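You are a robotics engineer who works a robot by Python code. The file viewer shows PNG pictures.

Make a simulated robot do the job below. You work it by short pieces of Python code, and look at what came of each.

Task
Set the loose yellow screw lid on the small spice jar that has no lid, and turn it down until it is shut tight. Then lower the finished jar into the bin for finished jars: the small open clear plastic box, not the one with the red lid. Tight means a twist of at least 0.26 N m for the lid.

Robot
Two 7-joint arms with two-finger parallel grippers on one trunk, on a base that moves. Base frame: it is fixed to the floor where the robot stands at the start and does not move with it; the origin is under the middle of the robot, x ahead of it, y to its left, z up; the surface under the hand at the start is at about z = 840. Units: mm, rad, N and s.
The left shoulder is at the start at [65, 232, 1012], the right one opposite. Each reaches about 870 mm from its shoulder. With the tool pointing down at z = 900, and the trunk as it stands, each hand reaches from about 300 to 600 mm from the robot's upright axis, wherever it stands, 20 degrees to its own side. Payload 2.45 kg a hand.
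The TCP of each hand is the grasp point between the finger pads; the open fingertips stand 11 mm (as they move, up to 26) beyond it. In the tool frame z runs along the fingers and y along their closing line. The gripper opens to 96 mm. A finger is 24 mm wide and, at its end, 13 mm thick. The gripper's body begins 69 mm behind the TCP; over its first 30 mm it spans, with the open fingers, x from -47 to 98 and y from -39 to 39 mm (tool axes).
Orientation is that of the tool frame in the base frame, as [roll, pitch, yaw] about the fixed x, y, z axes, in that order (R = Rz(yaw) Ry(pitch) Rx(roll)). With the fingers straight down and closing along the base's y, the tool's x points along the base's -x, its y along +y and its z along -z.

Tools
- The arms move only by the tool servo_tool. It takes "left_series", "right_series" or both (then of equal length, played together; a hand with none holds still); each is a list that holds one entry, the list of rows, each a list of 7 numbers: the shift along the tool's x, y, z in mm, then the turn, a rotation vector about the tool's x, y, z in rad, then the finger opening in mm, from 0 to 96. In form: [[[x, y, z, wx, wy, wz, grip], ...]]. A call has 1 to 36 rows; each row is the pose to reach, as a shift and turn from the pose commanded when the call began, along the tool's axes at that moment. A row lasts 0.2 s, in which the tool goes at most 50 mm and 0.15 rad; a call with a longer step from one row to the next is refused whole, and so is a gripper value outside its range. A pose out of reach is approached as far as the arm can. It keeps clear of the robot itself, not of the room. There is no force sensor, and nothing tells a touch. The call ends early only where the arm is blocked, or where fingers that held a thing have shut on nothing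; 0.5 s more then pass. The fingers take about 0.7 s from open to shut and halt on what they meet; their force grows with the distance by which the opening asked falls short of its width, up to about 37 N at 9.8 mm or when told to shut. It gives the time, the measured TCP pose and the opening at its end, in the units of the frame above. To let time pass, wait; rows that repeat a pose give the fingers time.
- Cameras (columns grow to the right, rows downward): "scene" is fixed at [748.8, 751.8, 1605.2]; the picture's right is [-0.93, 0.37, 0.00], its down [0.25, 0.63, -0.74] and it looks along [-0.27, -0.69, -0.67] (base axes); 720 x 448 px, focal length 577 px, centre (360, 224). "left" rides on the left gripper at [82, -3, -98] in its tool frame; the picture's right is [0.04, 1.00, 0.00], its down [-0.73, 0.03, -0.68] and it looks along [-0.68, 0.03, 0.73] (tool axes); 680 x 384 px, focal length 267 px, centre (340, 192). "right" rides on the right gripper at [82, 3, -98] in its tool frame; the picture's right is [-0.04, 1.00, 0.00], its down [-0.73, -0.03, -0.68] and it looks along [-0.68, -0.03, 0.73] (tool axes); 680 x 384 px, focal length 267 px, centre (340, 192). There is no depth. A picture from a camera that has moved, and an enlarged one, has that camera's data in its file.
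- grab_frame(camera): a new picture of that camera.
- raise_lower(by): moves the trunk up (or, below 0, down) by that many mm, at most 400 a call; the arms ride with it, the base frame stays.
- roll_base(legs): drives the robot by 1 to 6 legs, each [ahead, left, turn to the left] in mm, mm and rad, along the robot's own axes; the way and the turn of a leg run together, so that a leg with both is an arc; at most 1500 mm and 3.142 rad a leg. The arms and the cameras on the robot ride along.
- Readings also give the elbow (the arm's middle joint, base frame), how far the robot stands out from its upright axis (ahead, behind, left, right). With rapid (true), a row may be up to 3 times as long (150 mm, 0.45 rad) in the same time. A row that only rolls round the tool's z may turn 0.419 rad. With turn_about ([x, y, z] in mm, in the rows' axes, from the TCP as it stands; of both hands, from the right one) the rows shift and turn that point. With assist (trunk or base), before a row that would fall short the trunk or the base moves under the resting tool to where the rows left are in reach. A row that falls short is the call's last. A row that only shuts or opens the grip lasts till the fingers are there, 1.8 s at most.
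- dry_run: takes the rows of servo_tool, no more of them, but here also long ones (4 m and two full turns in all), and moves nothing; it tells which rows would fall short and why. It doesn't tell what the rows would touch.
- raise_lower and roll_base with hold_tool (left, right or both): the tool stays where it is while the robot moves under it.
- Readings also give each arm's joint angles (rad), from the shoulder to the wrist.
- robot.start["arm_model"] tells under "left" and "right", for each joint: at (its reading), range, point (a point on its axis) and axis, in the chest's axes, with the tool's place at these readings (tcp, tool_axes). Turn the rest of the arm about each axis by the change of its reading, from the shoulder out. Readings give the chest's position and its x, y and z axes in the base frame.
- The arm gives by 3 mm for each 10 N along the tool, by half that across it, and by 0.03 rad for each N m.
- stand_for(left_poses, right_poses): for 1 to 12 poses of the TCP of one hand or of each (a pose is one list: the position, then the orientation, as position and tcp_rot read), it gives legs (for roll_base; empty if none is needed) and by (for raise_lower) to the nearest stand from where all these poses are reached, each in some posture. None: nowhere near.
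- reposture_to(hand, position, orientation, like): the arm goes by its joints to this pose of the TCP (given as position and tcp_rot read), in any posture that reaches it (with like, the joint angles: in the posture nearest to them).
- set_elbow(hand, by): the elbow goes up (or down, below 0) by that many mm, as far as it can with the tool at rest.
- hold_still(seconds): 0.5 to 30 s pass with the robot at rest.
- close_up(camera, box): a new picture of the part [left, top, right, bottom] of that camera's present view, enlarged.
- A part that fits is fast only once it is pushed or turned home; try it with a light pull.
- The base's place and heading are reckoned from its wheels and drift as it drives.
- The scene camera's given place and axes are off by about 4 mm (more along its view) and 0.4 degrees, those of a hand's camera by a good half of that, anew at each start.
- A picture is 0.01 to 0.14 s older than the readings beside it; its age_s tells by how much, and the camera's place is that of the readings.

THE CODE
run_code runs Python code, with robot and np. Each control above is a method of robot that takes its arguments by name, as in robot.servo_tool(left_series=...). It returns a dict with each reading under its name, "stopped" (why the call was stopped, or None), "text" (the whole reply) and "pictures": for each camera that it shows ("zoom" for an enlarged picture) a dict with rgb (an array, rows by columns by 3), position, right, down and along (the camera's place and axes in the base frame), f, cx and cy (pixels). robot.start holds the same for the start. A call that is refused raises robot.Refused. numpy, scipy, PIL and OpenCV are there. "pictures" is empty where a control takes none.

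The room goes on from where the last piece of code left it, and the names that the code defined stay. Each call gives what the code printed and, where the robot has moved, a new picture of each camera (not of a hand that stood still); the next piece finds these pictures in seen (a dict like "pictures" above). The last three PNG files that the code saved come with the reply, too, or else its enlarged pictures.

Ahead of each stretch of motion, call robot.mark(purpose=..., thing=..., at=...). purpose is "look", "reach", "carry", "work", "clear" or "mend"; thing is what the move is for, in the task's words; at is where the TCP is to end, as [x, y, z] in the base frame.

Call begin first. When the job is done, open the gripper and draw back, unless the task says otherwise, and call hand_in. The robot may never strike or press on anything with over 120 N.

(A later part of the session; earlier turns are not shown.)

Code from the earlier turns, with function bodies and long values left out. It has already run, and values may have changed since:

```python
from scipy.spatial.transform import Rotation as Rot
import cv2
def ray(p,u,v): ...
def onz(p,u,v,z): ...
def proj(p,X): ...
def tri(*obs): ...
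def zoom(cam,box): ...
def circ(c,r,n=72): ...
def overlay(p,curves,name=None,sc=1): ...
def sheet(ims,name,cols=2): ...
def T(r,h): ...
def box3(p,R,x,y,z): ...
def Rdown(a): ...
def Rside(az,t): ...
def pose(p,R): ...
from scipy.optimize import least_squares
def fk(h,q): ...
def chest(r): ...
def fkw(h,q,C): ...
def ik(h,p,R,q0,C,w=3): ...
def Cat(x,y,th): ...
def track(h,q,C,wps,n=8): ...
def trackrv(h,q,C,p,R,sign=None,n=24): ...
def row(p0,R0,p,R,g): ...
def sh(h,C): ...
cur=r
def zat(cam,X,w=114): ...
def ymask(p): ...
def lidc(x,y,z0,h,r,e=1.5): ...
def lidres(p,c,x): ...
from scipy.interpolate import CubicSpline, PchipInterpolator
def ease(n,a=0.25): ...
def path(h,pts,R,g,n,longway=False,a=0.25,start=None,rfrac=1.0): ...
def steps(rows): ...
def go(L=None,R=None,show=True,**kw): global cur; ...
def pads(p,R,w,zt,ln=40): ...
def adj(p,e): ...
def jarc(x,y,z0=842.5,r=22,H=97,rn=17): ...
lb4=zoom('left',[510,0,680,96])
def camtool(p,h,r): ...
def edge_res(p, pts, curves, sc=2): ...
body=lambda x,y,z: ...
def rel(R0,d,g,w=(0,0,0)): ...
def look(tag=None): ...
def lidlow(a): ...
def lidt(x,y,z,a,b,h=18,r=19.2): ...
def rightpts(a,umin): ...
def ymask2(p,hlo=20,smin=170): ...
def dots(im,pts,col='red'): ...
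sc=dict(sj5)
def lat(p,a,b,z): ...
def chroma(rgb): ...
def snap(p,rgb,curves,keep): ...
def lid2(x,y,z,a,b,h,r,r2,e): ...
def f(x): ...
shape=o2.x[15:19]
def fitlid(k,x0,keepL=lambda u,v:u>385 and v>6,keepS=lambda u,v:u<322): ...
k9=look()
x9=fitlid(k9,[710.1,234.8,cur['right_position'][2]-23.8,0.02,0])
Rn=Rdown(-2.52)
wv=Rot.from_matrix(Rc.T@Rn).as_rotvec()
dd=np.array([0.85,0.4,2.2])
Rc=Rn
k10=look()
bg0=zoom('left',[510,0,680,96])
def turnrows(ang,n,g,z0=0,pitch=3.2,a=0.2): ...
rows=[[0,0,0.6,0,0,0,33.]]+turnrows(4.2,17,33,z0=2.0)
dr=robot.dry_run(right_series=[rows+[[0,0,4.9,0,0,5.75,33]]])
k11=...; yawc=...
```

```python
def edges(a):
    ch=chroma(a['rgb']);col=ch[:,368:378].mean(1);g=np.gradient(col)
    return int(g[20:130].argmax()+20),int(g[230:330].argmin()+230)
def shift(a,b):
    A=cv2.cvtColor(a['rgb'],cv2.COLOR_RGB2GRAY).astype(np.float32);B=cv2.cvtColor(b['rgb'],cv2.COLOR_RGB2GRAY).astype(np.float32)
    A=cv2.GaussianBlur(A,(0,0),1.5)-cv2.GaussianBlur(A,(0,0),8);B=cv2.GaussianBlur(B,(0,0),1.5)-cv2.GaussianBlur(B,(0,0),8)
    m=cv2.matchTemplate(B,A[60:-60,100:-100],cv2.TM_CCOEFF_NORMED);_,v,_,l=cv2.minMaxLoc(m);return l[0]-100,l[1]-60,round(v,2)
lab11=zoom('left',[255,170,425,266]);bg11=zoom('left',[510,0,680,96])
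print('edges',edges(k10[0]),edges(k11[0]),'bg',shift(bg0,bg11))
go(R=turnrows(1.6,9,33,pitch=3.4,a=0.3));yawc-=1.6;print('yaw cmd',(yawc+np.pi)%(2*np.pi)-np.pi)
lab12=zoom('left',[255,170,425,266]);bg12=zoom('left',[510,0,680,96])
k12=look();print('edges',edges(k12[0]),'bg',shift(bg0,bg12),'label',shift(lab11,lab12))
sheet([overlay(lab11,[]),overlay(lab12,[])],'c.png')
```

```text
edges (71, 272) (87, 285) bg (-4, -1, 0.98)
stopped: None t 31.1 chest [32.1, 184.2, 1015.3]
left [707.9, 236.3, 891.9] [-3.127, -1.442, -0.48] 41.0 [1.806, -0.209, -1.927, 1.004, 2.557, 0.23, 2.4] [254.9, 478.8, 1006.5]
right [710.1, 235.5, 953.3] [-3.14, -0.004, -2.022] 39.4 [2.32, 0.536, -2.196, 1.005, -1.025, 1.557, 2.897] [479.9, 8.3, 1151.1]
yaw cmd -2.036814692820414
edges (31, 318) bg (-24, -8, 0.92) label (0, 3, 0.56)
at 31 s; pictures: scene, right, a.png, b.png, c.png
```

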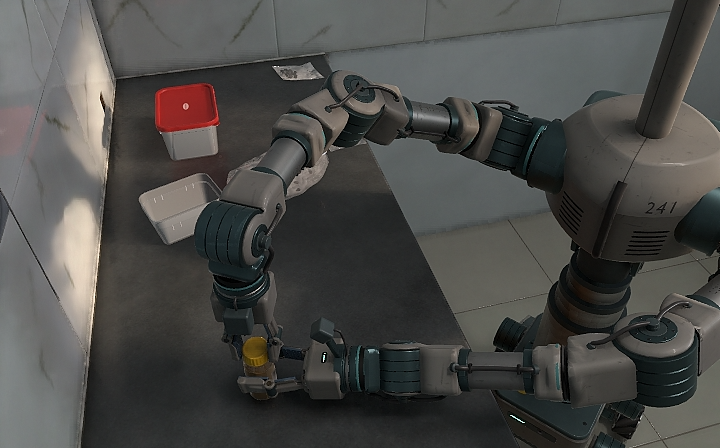

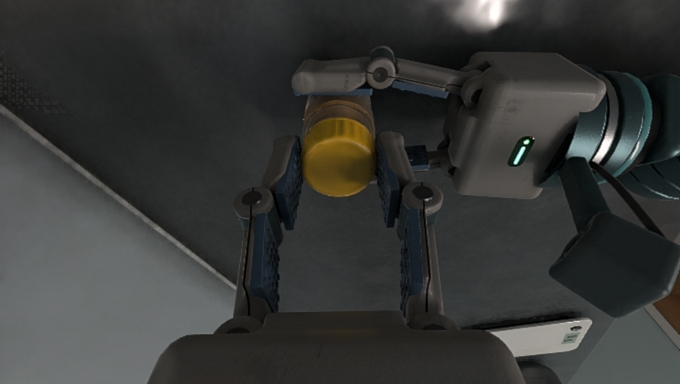

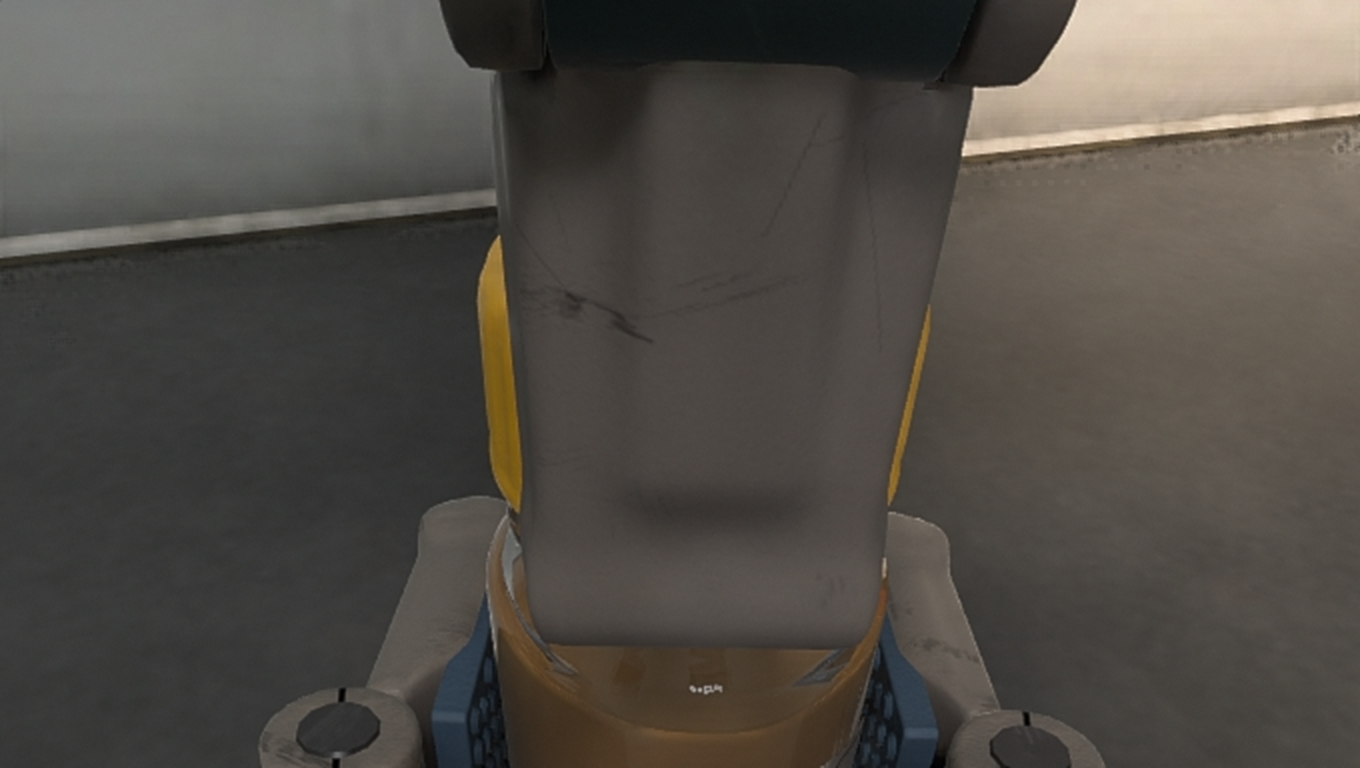

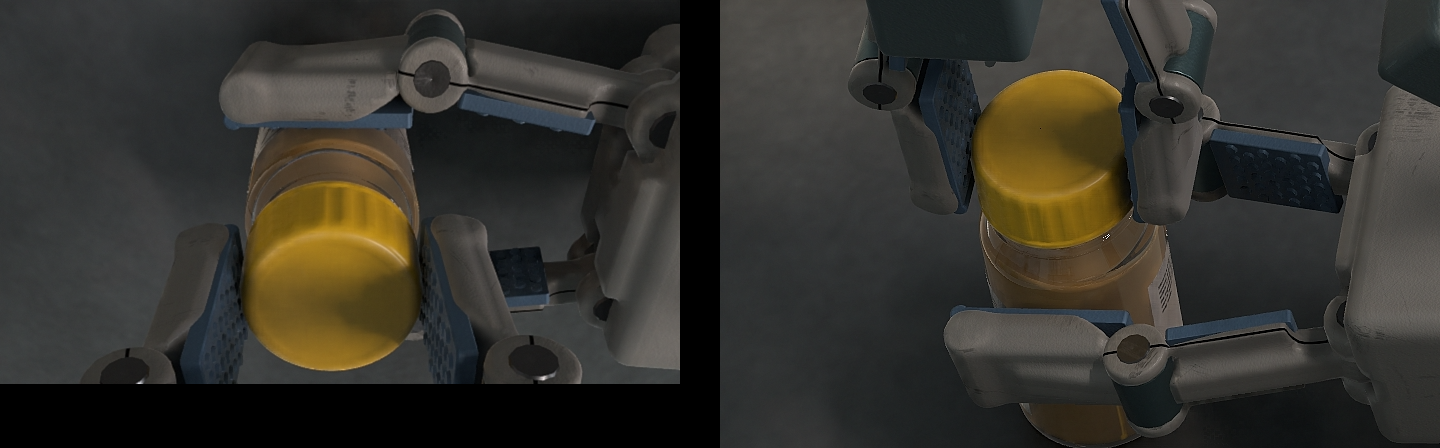

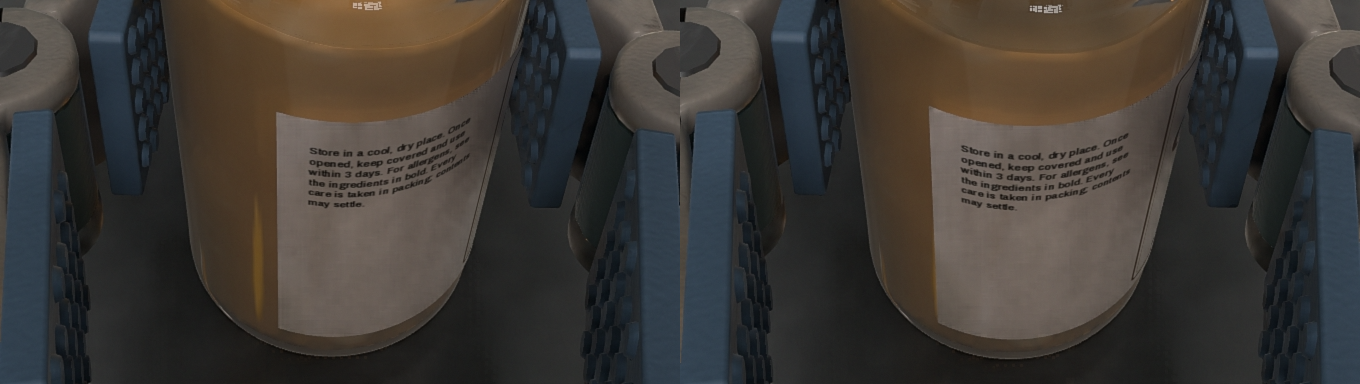

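```python
Xb=np.array([750,-140,870.]);u0=proj(bg0,Xb)[0]
q=dict(bg0);Z=Rot.from_euler('z',-0.01).as_matrix()
for k_ in('right','down','along'):q[k_]=Z@bg0[k_]
q['position']=Z@(bg0['position']-[710,235,0])+[710,235,0]
du=proj(q,Xb)[0]-u0;print('px per 0.01 rad',du.round(1),'left twist',round(-24/du[0]*0.01,4),'Nm',round(-24/du[0]*0.01/0.03,2),'right Nm',round((-2.022+2.0368)/0.03,2))
x=np.array([710.1,234.8,927.7,0.024,0.01])
for it in range(4):
    eS=snap(sc,k12[2]['rgb'],lid2(*x,*shape),lambda u,v:u<385)
    oo=least_squares(lambda y:edge_res(sc,eS,lid2(y[0],234.8,y[1],0.024,y[2],*shape)),x[[0,2,4]],loss='soft_l1',f_scale=0.2);x[[0,2,4]]=oo.x
print('lid now',x.round(3))
ribs=np.array([[732.2,-236.6,883.4],[746.4,-233.2,883.4],[795.3,-221.2,883.4],[809.8,-217.5,883.4],[708.6,-141.4,883.4],[723.1,-137.9,883.4],[772,-125.9,883.4],[786.5,-122.3,883.4]])
ob={7:(303,81),6:(356,96),5:(554,154),4:(620,173),3:(414,29),2:(464,41),1:(646,88)}
cen=ribs.mean(0)
def f(x):
    W=(ribs-cen)@Rot.from_euler('z',x[3]).as_matrix().T+x[:3];return np.r_[np.concatenate([proj(lb4,W[i])[0]-ob[i] for i in ob]),x[3]*100]
oo=least_squares(f,np.r_[cen,0]);print('box start frame',cen.round(1),'now',oo.x.round(3),oo.fun.round(1))
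```

```text
px per 0.01 rad [-16.   -5.7] left twist 0.015 Nm 0.5 right Nm 0.49
lid now [709.391 234.8   928.544   0.024  -0.028]
box start frame [ 759.2 -179.5  883.4] now [ 753.524 -191.962  885.781   -0.014] [ 0.   0.4  0.2  0.9  0.3  0.7 -0.7  0.7  0.6 -1.4  0.1 -0.7 -0.5 -1.1
 -1.4]
at 31 s; pictures: none, as the robot has not moved
```

```python
pr,Rr=T(cur,'right');pl,Rl=T(cur,'left')
Rc=Rdown(yawc);pc=np.array([710.2,235.2,952.4])
Rr_=[[0,0,-0.5,0,0,-0.012,33.]]*2+path('right',[[710,234,985],[708,205,1030]],Rdown(yawc+0.03),33,9,start=(pc,Rc),a=0.35)
for r_ in Rr_[2:]: r_[2]-=0.5;r_[5]-=0.012
Lr=[[0,0,0,0,0,0,58.],[0,0,0,0,0,0,72.]]+path('left',[[585,297,925]],Rl,72,9,a=0.35)
ext=Rr_+[row(pc,Rc,[740,-195,1035],Rdown(yawc),33),row(pc,Rc,[740,-195,955],Rdown(yawc),33)]
print(steps(Lr),steps(Rr_));dr=robot.dry_run(left_series=[Lr+[Lr[-1]]*2],right_series=[ext]);print(dr['text'])
if 'every row' in dr['text']:
    robot.mark(purpose='carry',thing='finished jar',at=[708,205,1030])
    go(Lr,Rr_);yawc+=0.042;pc=np.array([708,205,1030.5]);Rc=Rdown(yawc)
    sj13=zat('scene',[708,228,975],w=160);overlay(sj13,[],'a.png',2)
```

```text
(np.float64(24.1), np.float64(0.0)) (np.float64(15.0), np.float64(0.012))
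every row is in reach
stopped: None t 33.9 chest [33.1, 185.2, 1014.1]
left [584.5, 295.8, 924.1] [-3.131, -1.44, -0.459] 72.1 [2.086, 0.14, -2.084, 1.73, 2.763, 0.562, 2.337] [192.8, 584.6, 1095.9]
right [709.5, 203.4, 1030.0] [3.14, 0.0, -1.991] 39.4 [2.417, 0.545, -2.175, 0.909, -1.014, 1.714, 2.786] [467.4, -1.7, 1179.2]
at 34 s; pictures: scene, right, left, a.png
```

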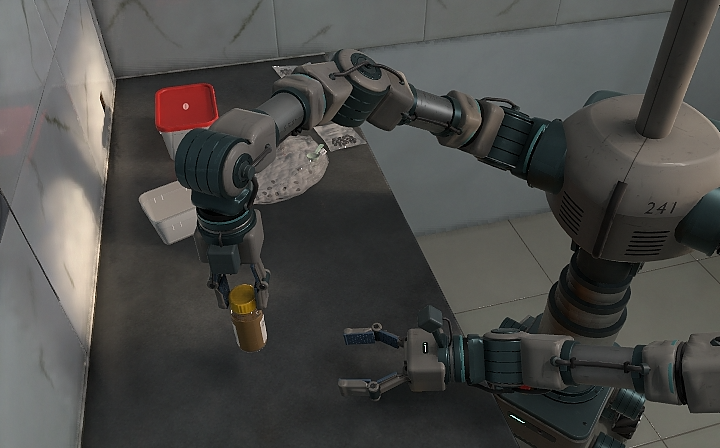

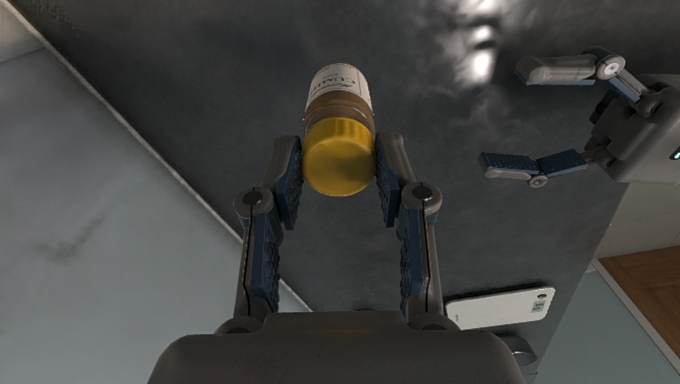

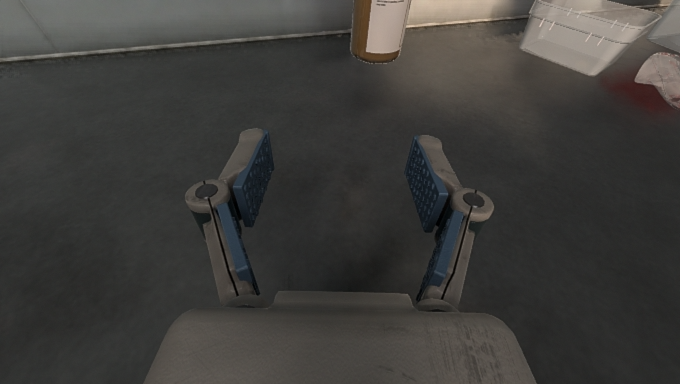

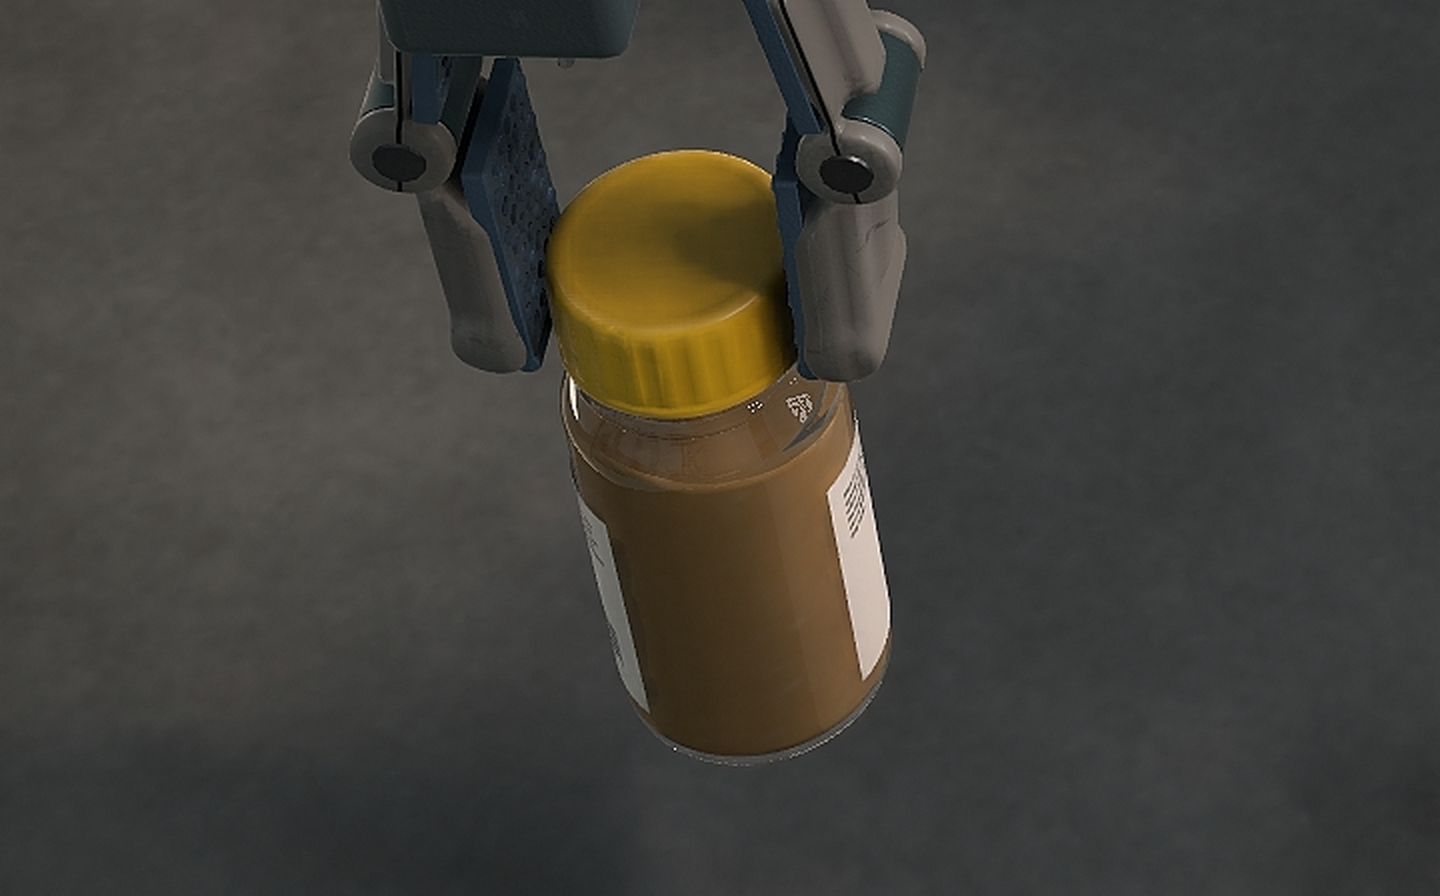

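```python
lb13=zoom('left',[500,0,680,102])
bc=np.array([753.5,-192]);ba=np.radians(13)
def rect(L,W,z):
    e1=np.array([np.cos(ba),np.sin(ba)]);e2=np.array([-e1[1],e1[0]])
    return np.array([[*(bc+a*L/2*e1+b_*W/2*e2),z] for a,b_ in[(1,1),(1,-1),(-1,-1),(-1,1),(1,1)]])
overlay(lb13,[rect(144,102,905),rect(118,74,843),circ([742,-195,844],21)],'a.png',2)
```

```text
at 34 s; pictures: a.png
```

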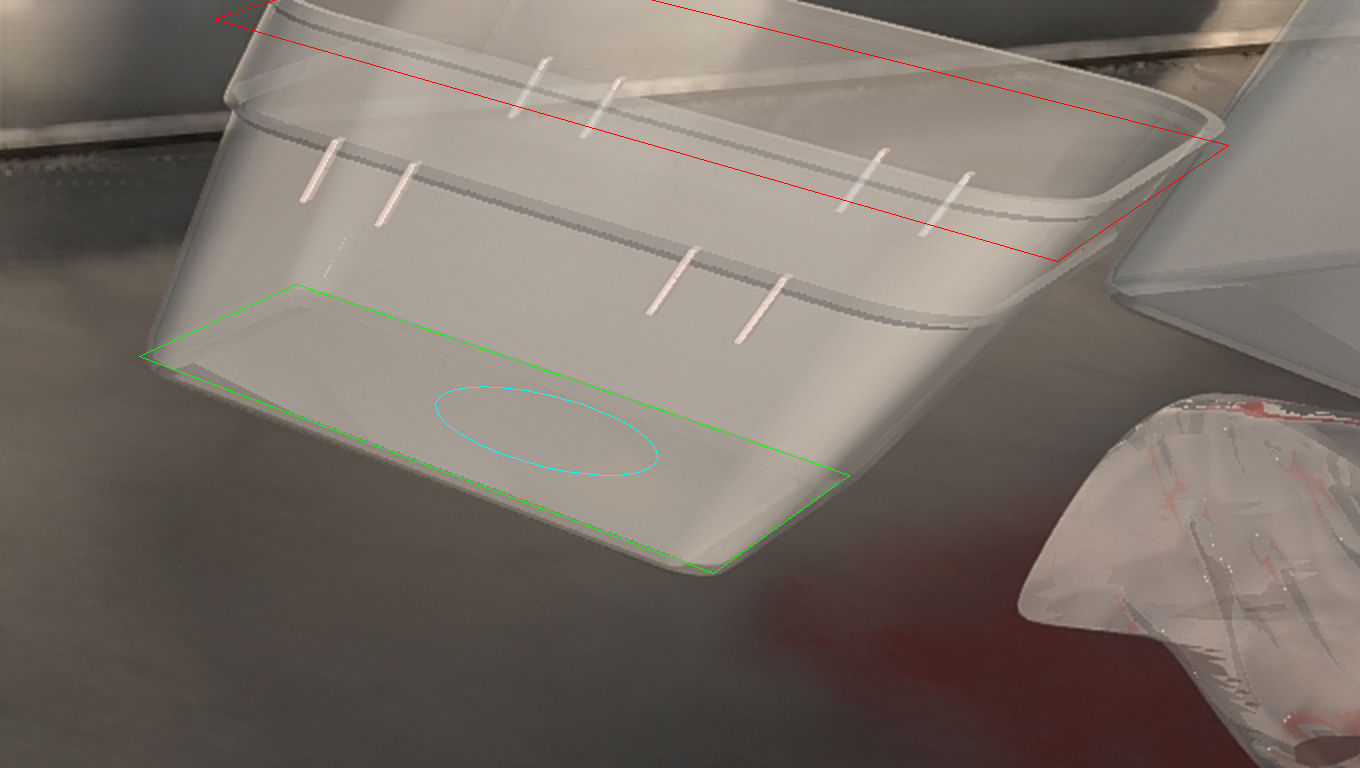

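```python
W=np.array([pc,[708,110,1042],[728,-100,1044],[739,-178,1040],[742,-194,1018],[742.5,-194.5,985],[742.5,-194.5,954.5]])
tt=np.array([0,4.5,11,15,18,21,27.])
sp=PchipInterpolator(np.r_[-1,tt,28],np.vstack([W[0],W,W[-1]]))
rows=[row(pc,Rc,sp(i),Rdown(yawc),33) for i in range(1,28)]
print(np.array([sp(i) for i in range(1,28)]).round().tolist());print(steps(rows));dr=robot.dry_run(right_series=[rows]);print(dr['text'])
if 'every row' in dr['text']:
    robot.mark(purpose='carry',thing='finished jar',at=[742.5,-194.5,954.5])
    go(R=rows);pc=W[-1]
    lb14=zoom('left',[500,0,680,102]);overlay(lb14,[circ([742.5,-194.5,844],21)],'a.png',2)
    overlay(zoom('scene',[110,140,270,250]),[],'b.png',2)
```

```text
[[708.0, 197.0, 1032.0], [708.0, 178.0, 1035.0], [708.0, 151.0, 1039.0], [708.0, 123.0, 1041.0], [708.0, 97.0, 1042.0], [710.0, 66.0, 1043.0], [713.0, 31.0, 1043.0], [717.0, -5.0, 1044.0], [721.0, -40.0, 1044.0], [725.0, -73.0, 1044.0], [728.0, -100.0, 1044.0], [731.0, -124.0, 1044.0], [734.0, -147.0, 1043.0], [737.0, -166.0, 1042.0], [739.0, -178.0, 1040.0], [740.0, -186.0, 1035.0], [741.0, -192.0, 1027.0], [742.0, -194.0, 1018.0], [742.0, -194.0, 1007.0], [742.0, -194.0, 995.0], [742.0, -194.0, 985.0], [742.0, -194.0, 978.0], [742.0, -194.0, 971.0], [742.0, -194.0, 964.0], [742.0, -194.0, 959.0], [742.0, -194.0, 956.0], [742.0, -194.0, 954.0]]
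(np.float64(36.3), np.float64(0.0))
every row is in reach
stopped: None t 40.5 chest [32.7, 182.3, 1016.2]
left [584.6, 296.1, 924.4] [-3.131, -1.44, -0.459] 72.1 [2.079, 0.147, -2.082, 1.73, 2.756, 0.559, 2.339] [192.2, 586.6, 1097.3]
right [742.1, -195.9, 956.4] [-3.141, 0.0, -1.991] 39.4 [2.536, 1.222, -2.196, 0.887, -1.449, 1.787, 2.143] [427.4, -209.8, 1094.4]
at 41 s; pictures: scene, right, a.png, b.png
```

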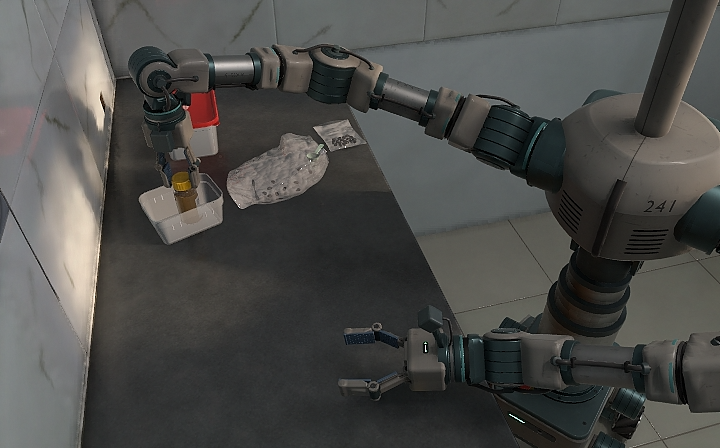

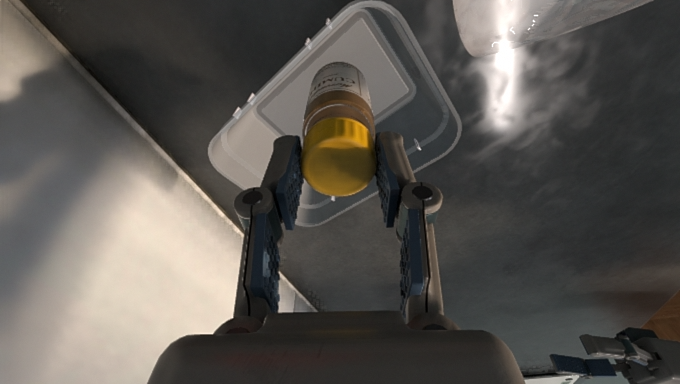

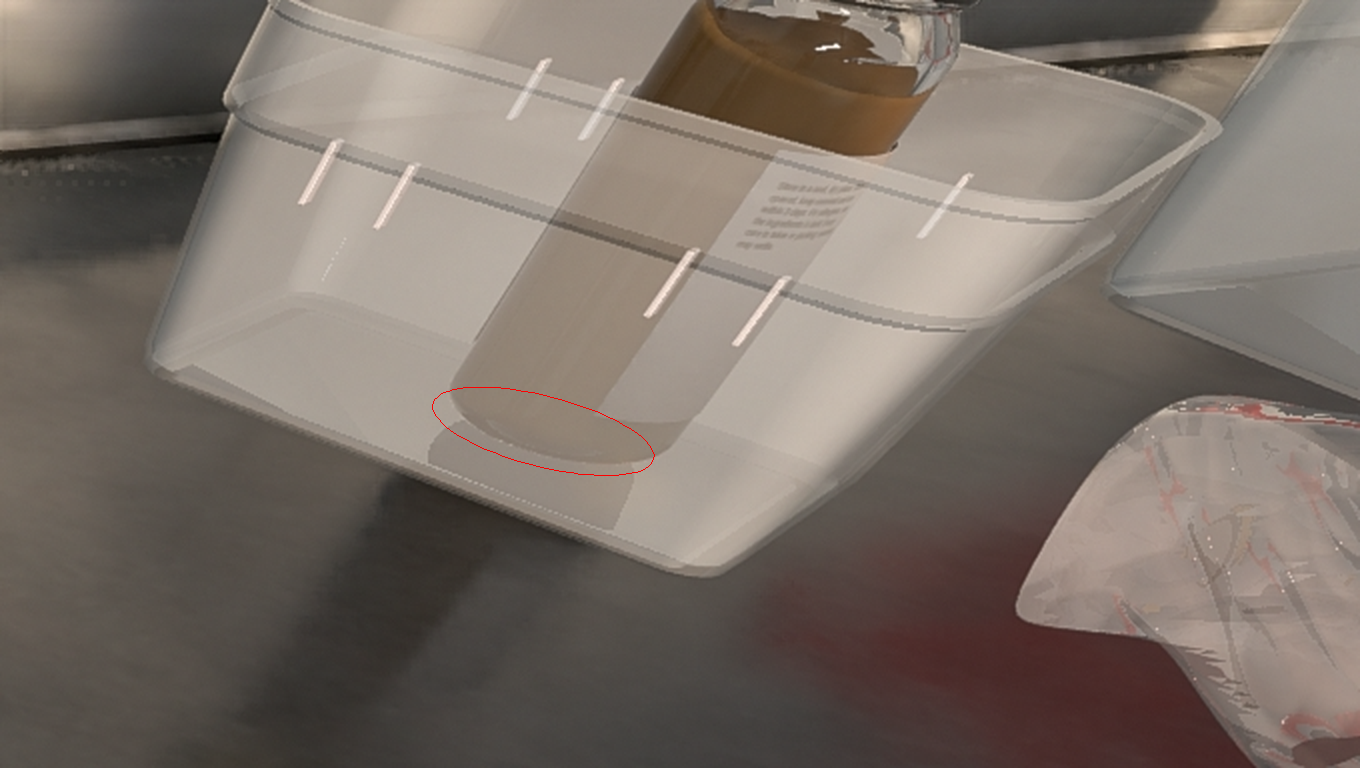

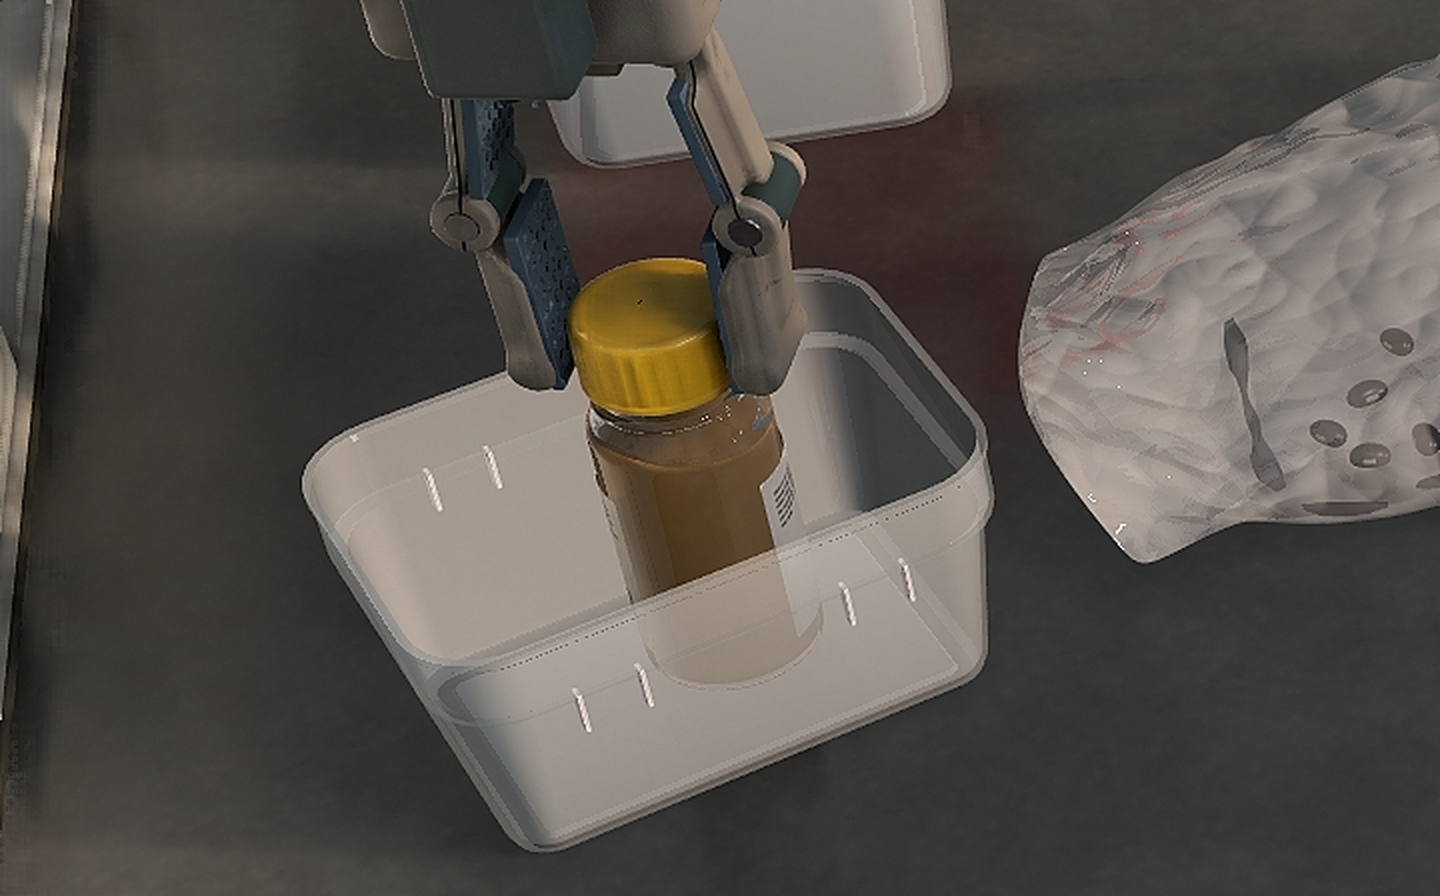

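```python
robot.mark(purpose='carry',thing='finished jar',at=[742.5,-194.5,952])
go(R=[[0,0,1.5,0,0,0,33.],[0,0,2.6,0,0,0,33.]]);pc=pc-[0,0,2.6]
rows=[[0,0,-0.5,0,0,0,48.],[0,0,-1,0,0,0,62.]]+path('right',[[741,-194.5,990],[700,-185,1035],[600,-165,1070]],Rdown(yawc),(64,85),10,start=(pc,Rc),a=0.35)
for r_ in rows[2:]: r_[2]-=1
print(steps(rows));dr=robot.dry_run(right_series=[rows]);print(dr['text'])
if 'every row' in dr['text']:
    robot.mark(purpose='clear',thing='finished jar',at=[600,-165,1071])
    go(R=rows)
    overlay(zoom('left',[500,0,680,102]),[circ([742.5,-194.5,844],21)],'a.png',2)
    overlay(zoom('scene',[110,160,260,253]),[],'b.png',2)
```

```text
stopped: None t 41.1 chest [32.4, 182.4, 1016.3]
left [584.4, 296.2, 924.6] [-3.131, -1.442, -0.459] 72.1 [2.079, 0.147, -2.082, 1.73, 2.756, 0.559, 2.339] [192.2, 586.6, 1097.3]
right [743.2, -194.6, 955.0] [-3.139, -0.002, -1.99] 39.4 [2.536, 1.225, -2.196, 0.894, -1.45, 1.784, 2.147] [425.5, -210.9, 1095.2]
(np.float64(33.4), np.float64(0.0))
right hand would fall short: row 8, 9, 10, 11, 12 (row 8: joint 1, 6 at its end (1 is at the shoulder); short by 5.0 mm and 0.0 rad; another posture of the arm reaches the last pose; with assist the robot looks for a place from which the rows are in reach)
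at 41 s; pictures: scene
```

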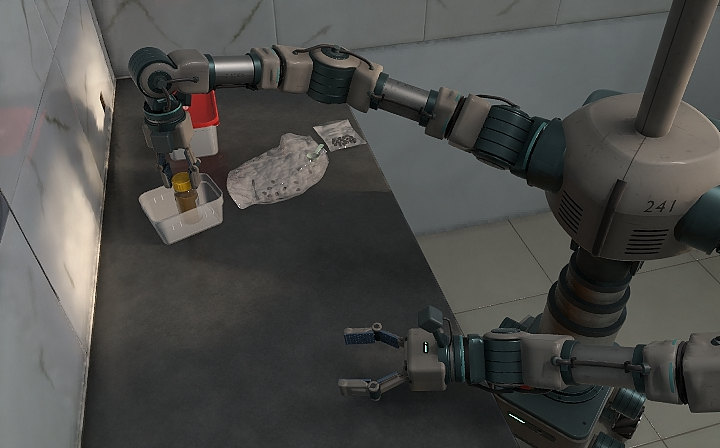

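```python
for way in ([[741,-194,990],[705,-160,1022],[630,-80,1040]],[[741,-194,988],[705,-160,1010],[630,-70,1020]]):
    rows=[[0,0,-0.5,0,0,0,48.],[0,0,-1,0,0,0,62.]]+path('right',way,Rdown(yawc),(64,85),10,start=(pc,Rc),a=0.35)
    for r_ in rows[2:]: r_[2]-=1
    dr=robot.dry_run(right_series=[rows]);print(steps(rows),dr['text'])
    if 'every row' in dr['text']:
        print([(pc+Rc@r_[:3]).round().tolist() for r_ in rows])
        robot.mark(purpose='clear',thing='finished jar',at=way[-1])
        go(R=rows)
        overlay(zoom('left',[500,0,680,102]),[],'a.png',2)
        overlay(zoom('scene',[110,160,260,253]),[],'b.png',2)
        break
```

```text
(np.float64(34.7), np.float64(0.0)) every row is in reach
[[742.0, -194.0, 952.0], [742.0, -194.0, 953.0], [742.0, -194.0, 955.0], [742.0, -194.0, 970.0], [741.0, -194.0, 993.0], [724.0, -178.0, 1013.0], [700.0, -155.0, 1025.0], [680.0, -134.0, 1032.0], [658.0, -111.0, 1038.0], [640.0, -92.0, 1041.0], [631.0, -82.0, 1041.0], [630.0, -80.0, 1041.0]]
stopped: None t 45.1 chest [32.1, 183.8, 1016.4]
left [584.5, 296.1, 924.4] [-3.131, -1.44, -0.459] 72.1 [2.08, 0.145, -2.082, 1.728, 2.758, 0.559, 2.339] [188.5, 585.9, 1095.4]
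right [630.8, -79.7, 1040.1] [-3.137, -0.003, -1.99] 85.2 [2.889, 1.3, -2.211, 1.511, -1.342, 2.016, 2.712] [390.8, -245.0, 1111.0]
at 45 s; pictures: scene, right, a.png, b.png
```

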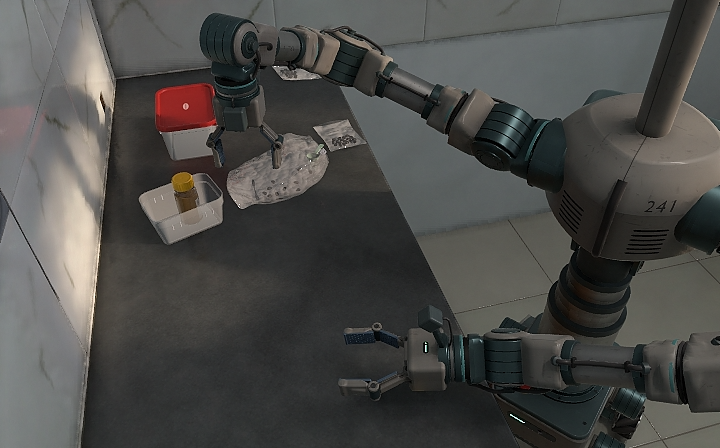

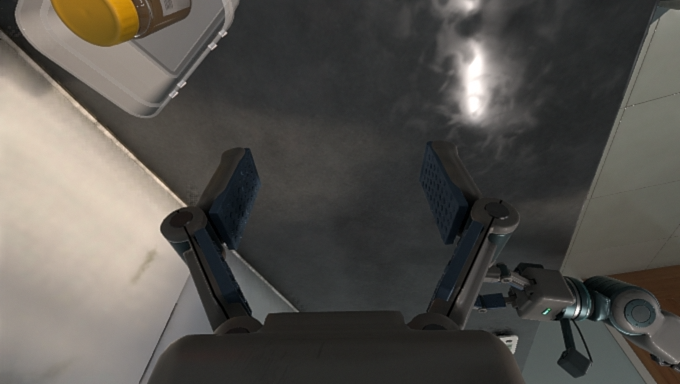

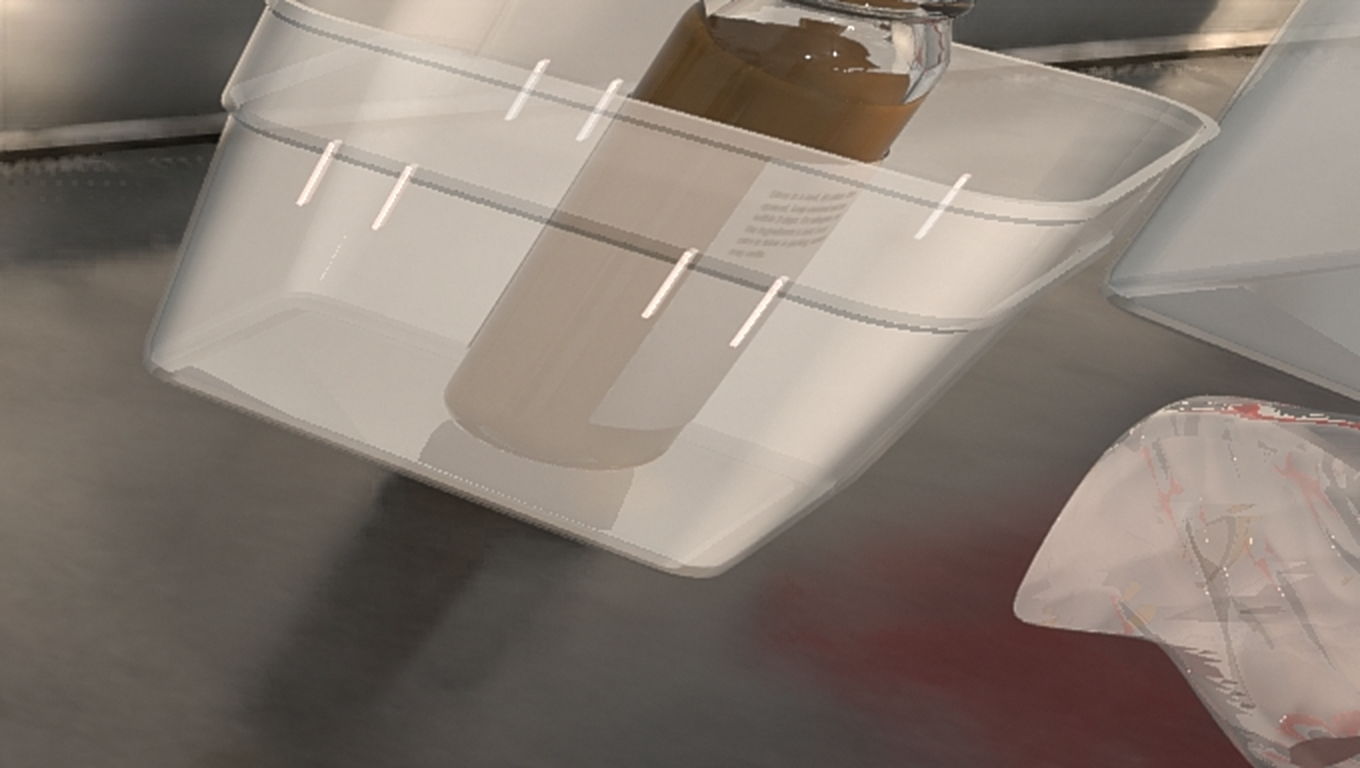

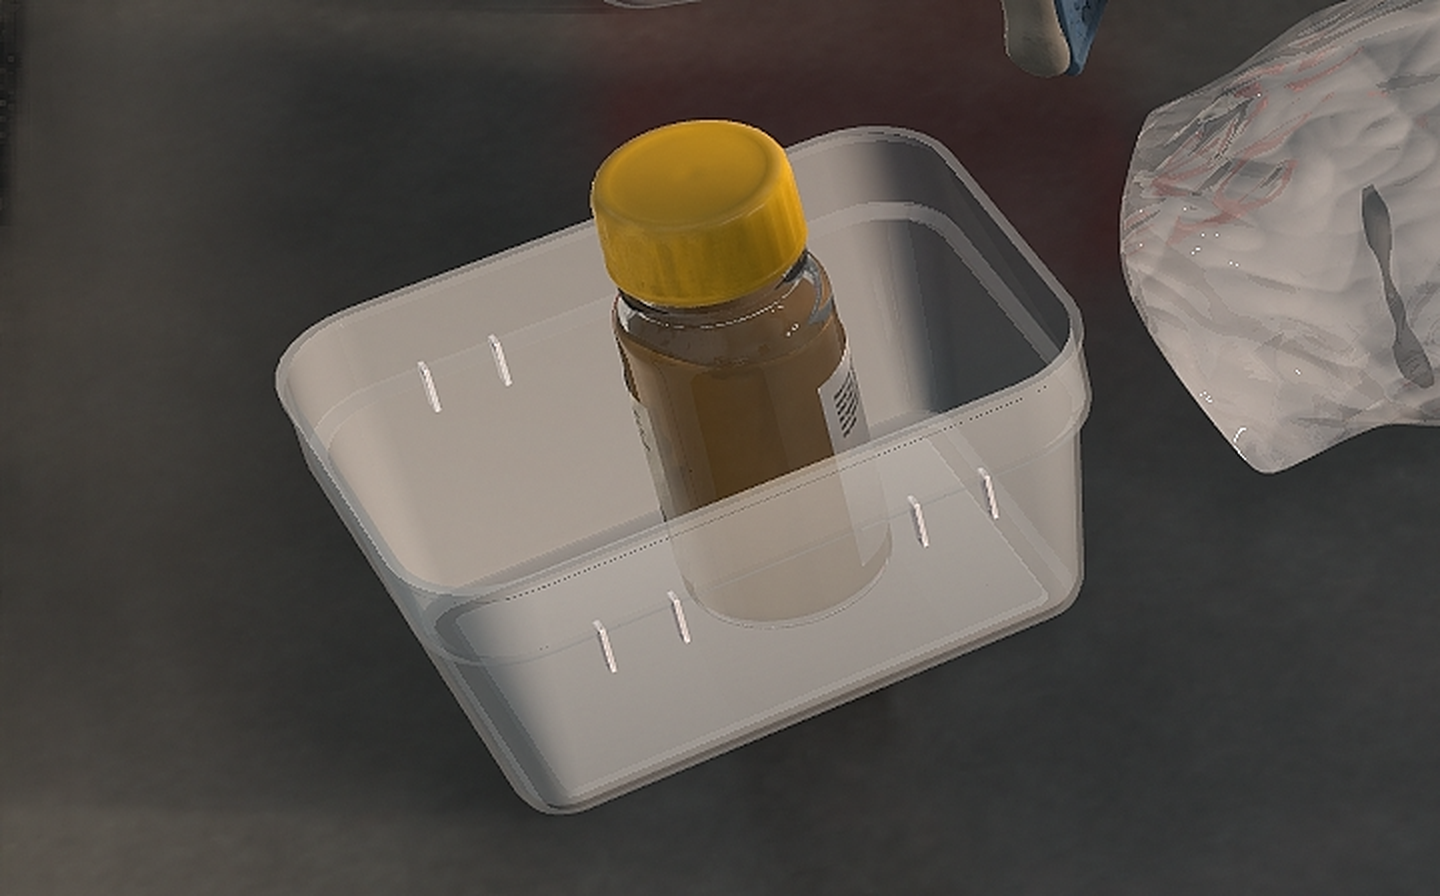

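Request:
hand_in()

```text
Handed in.
```

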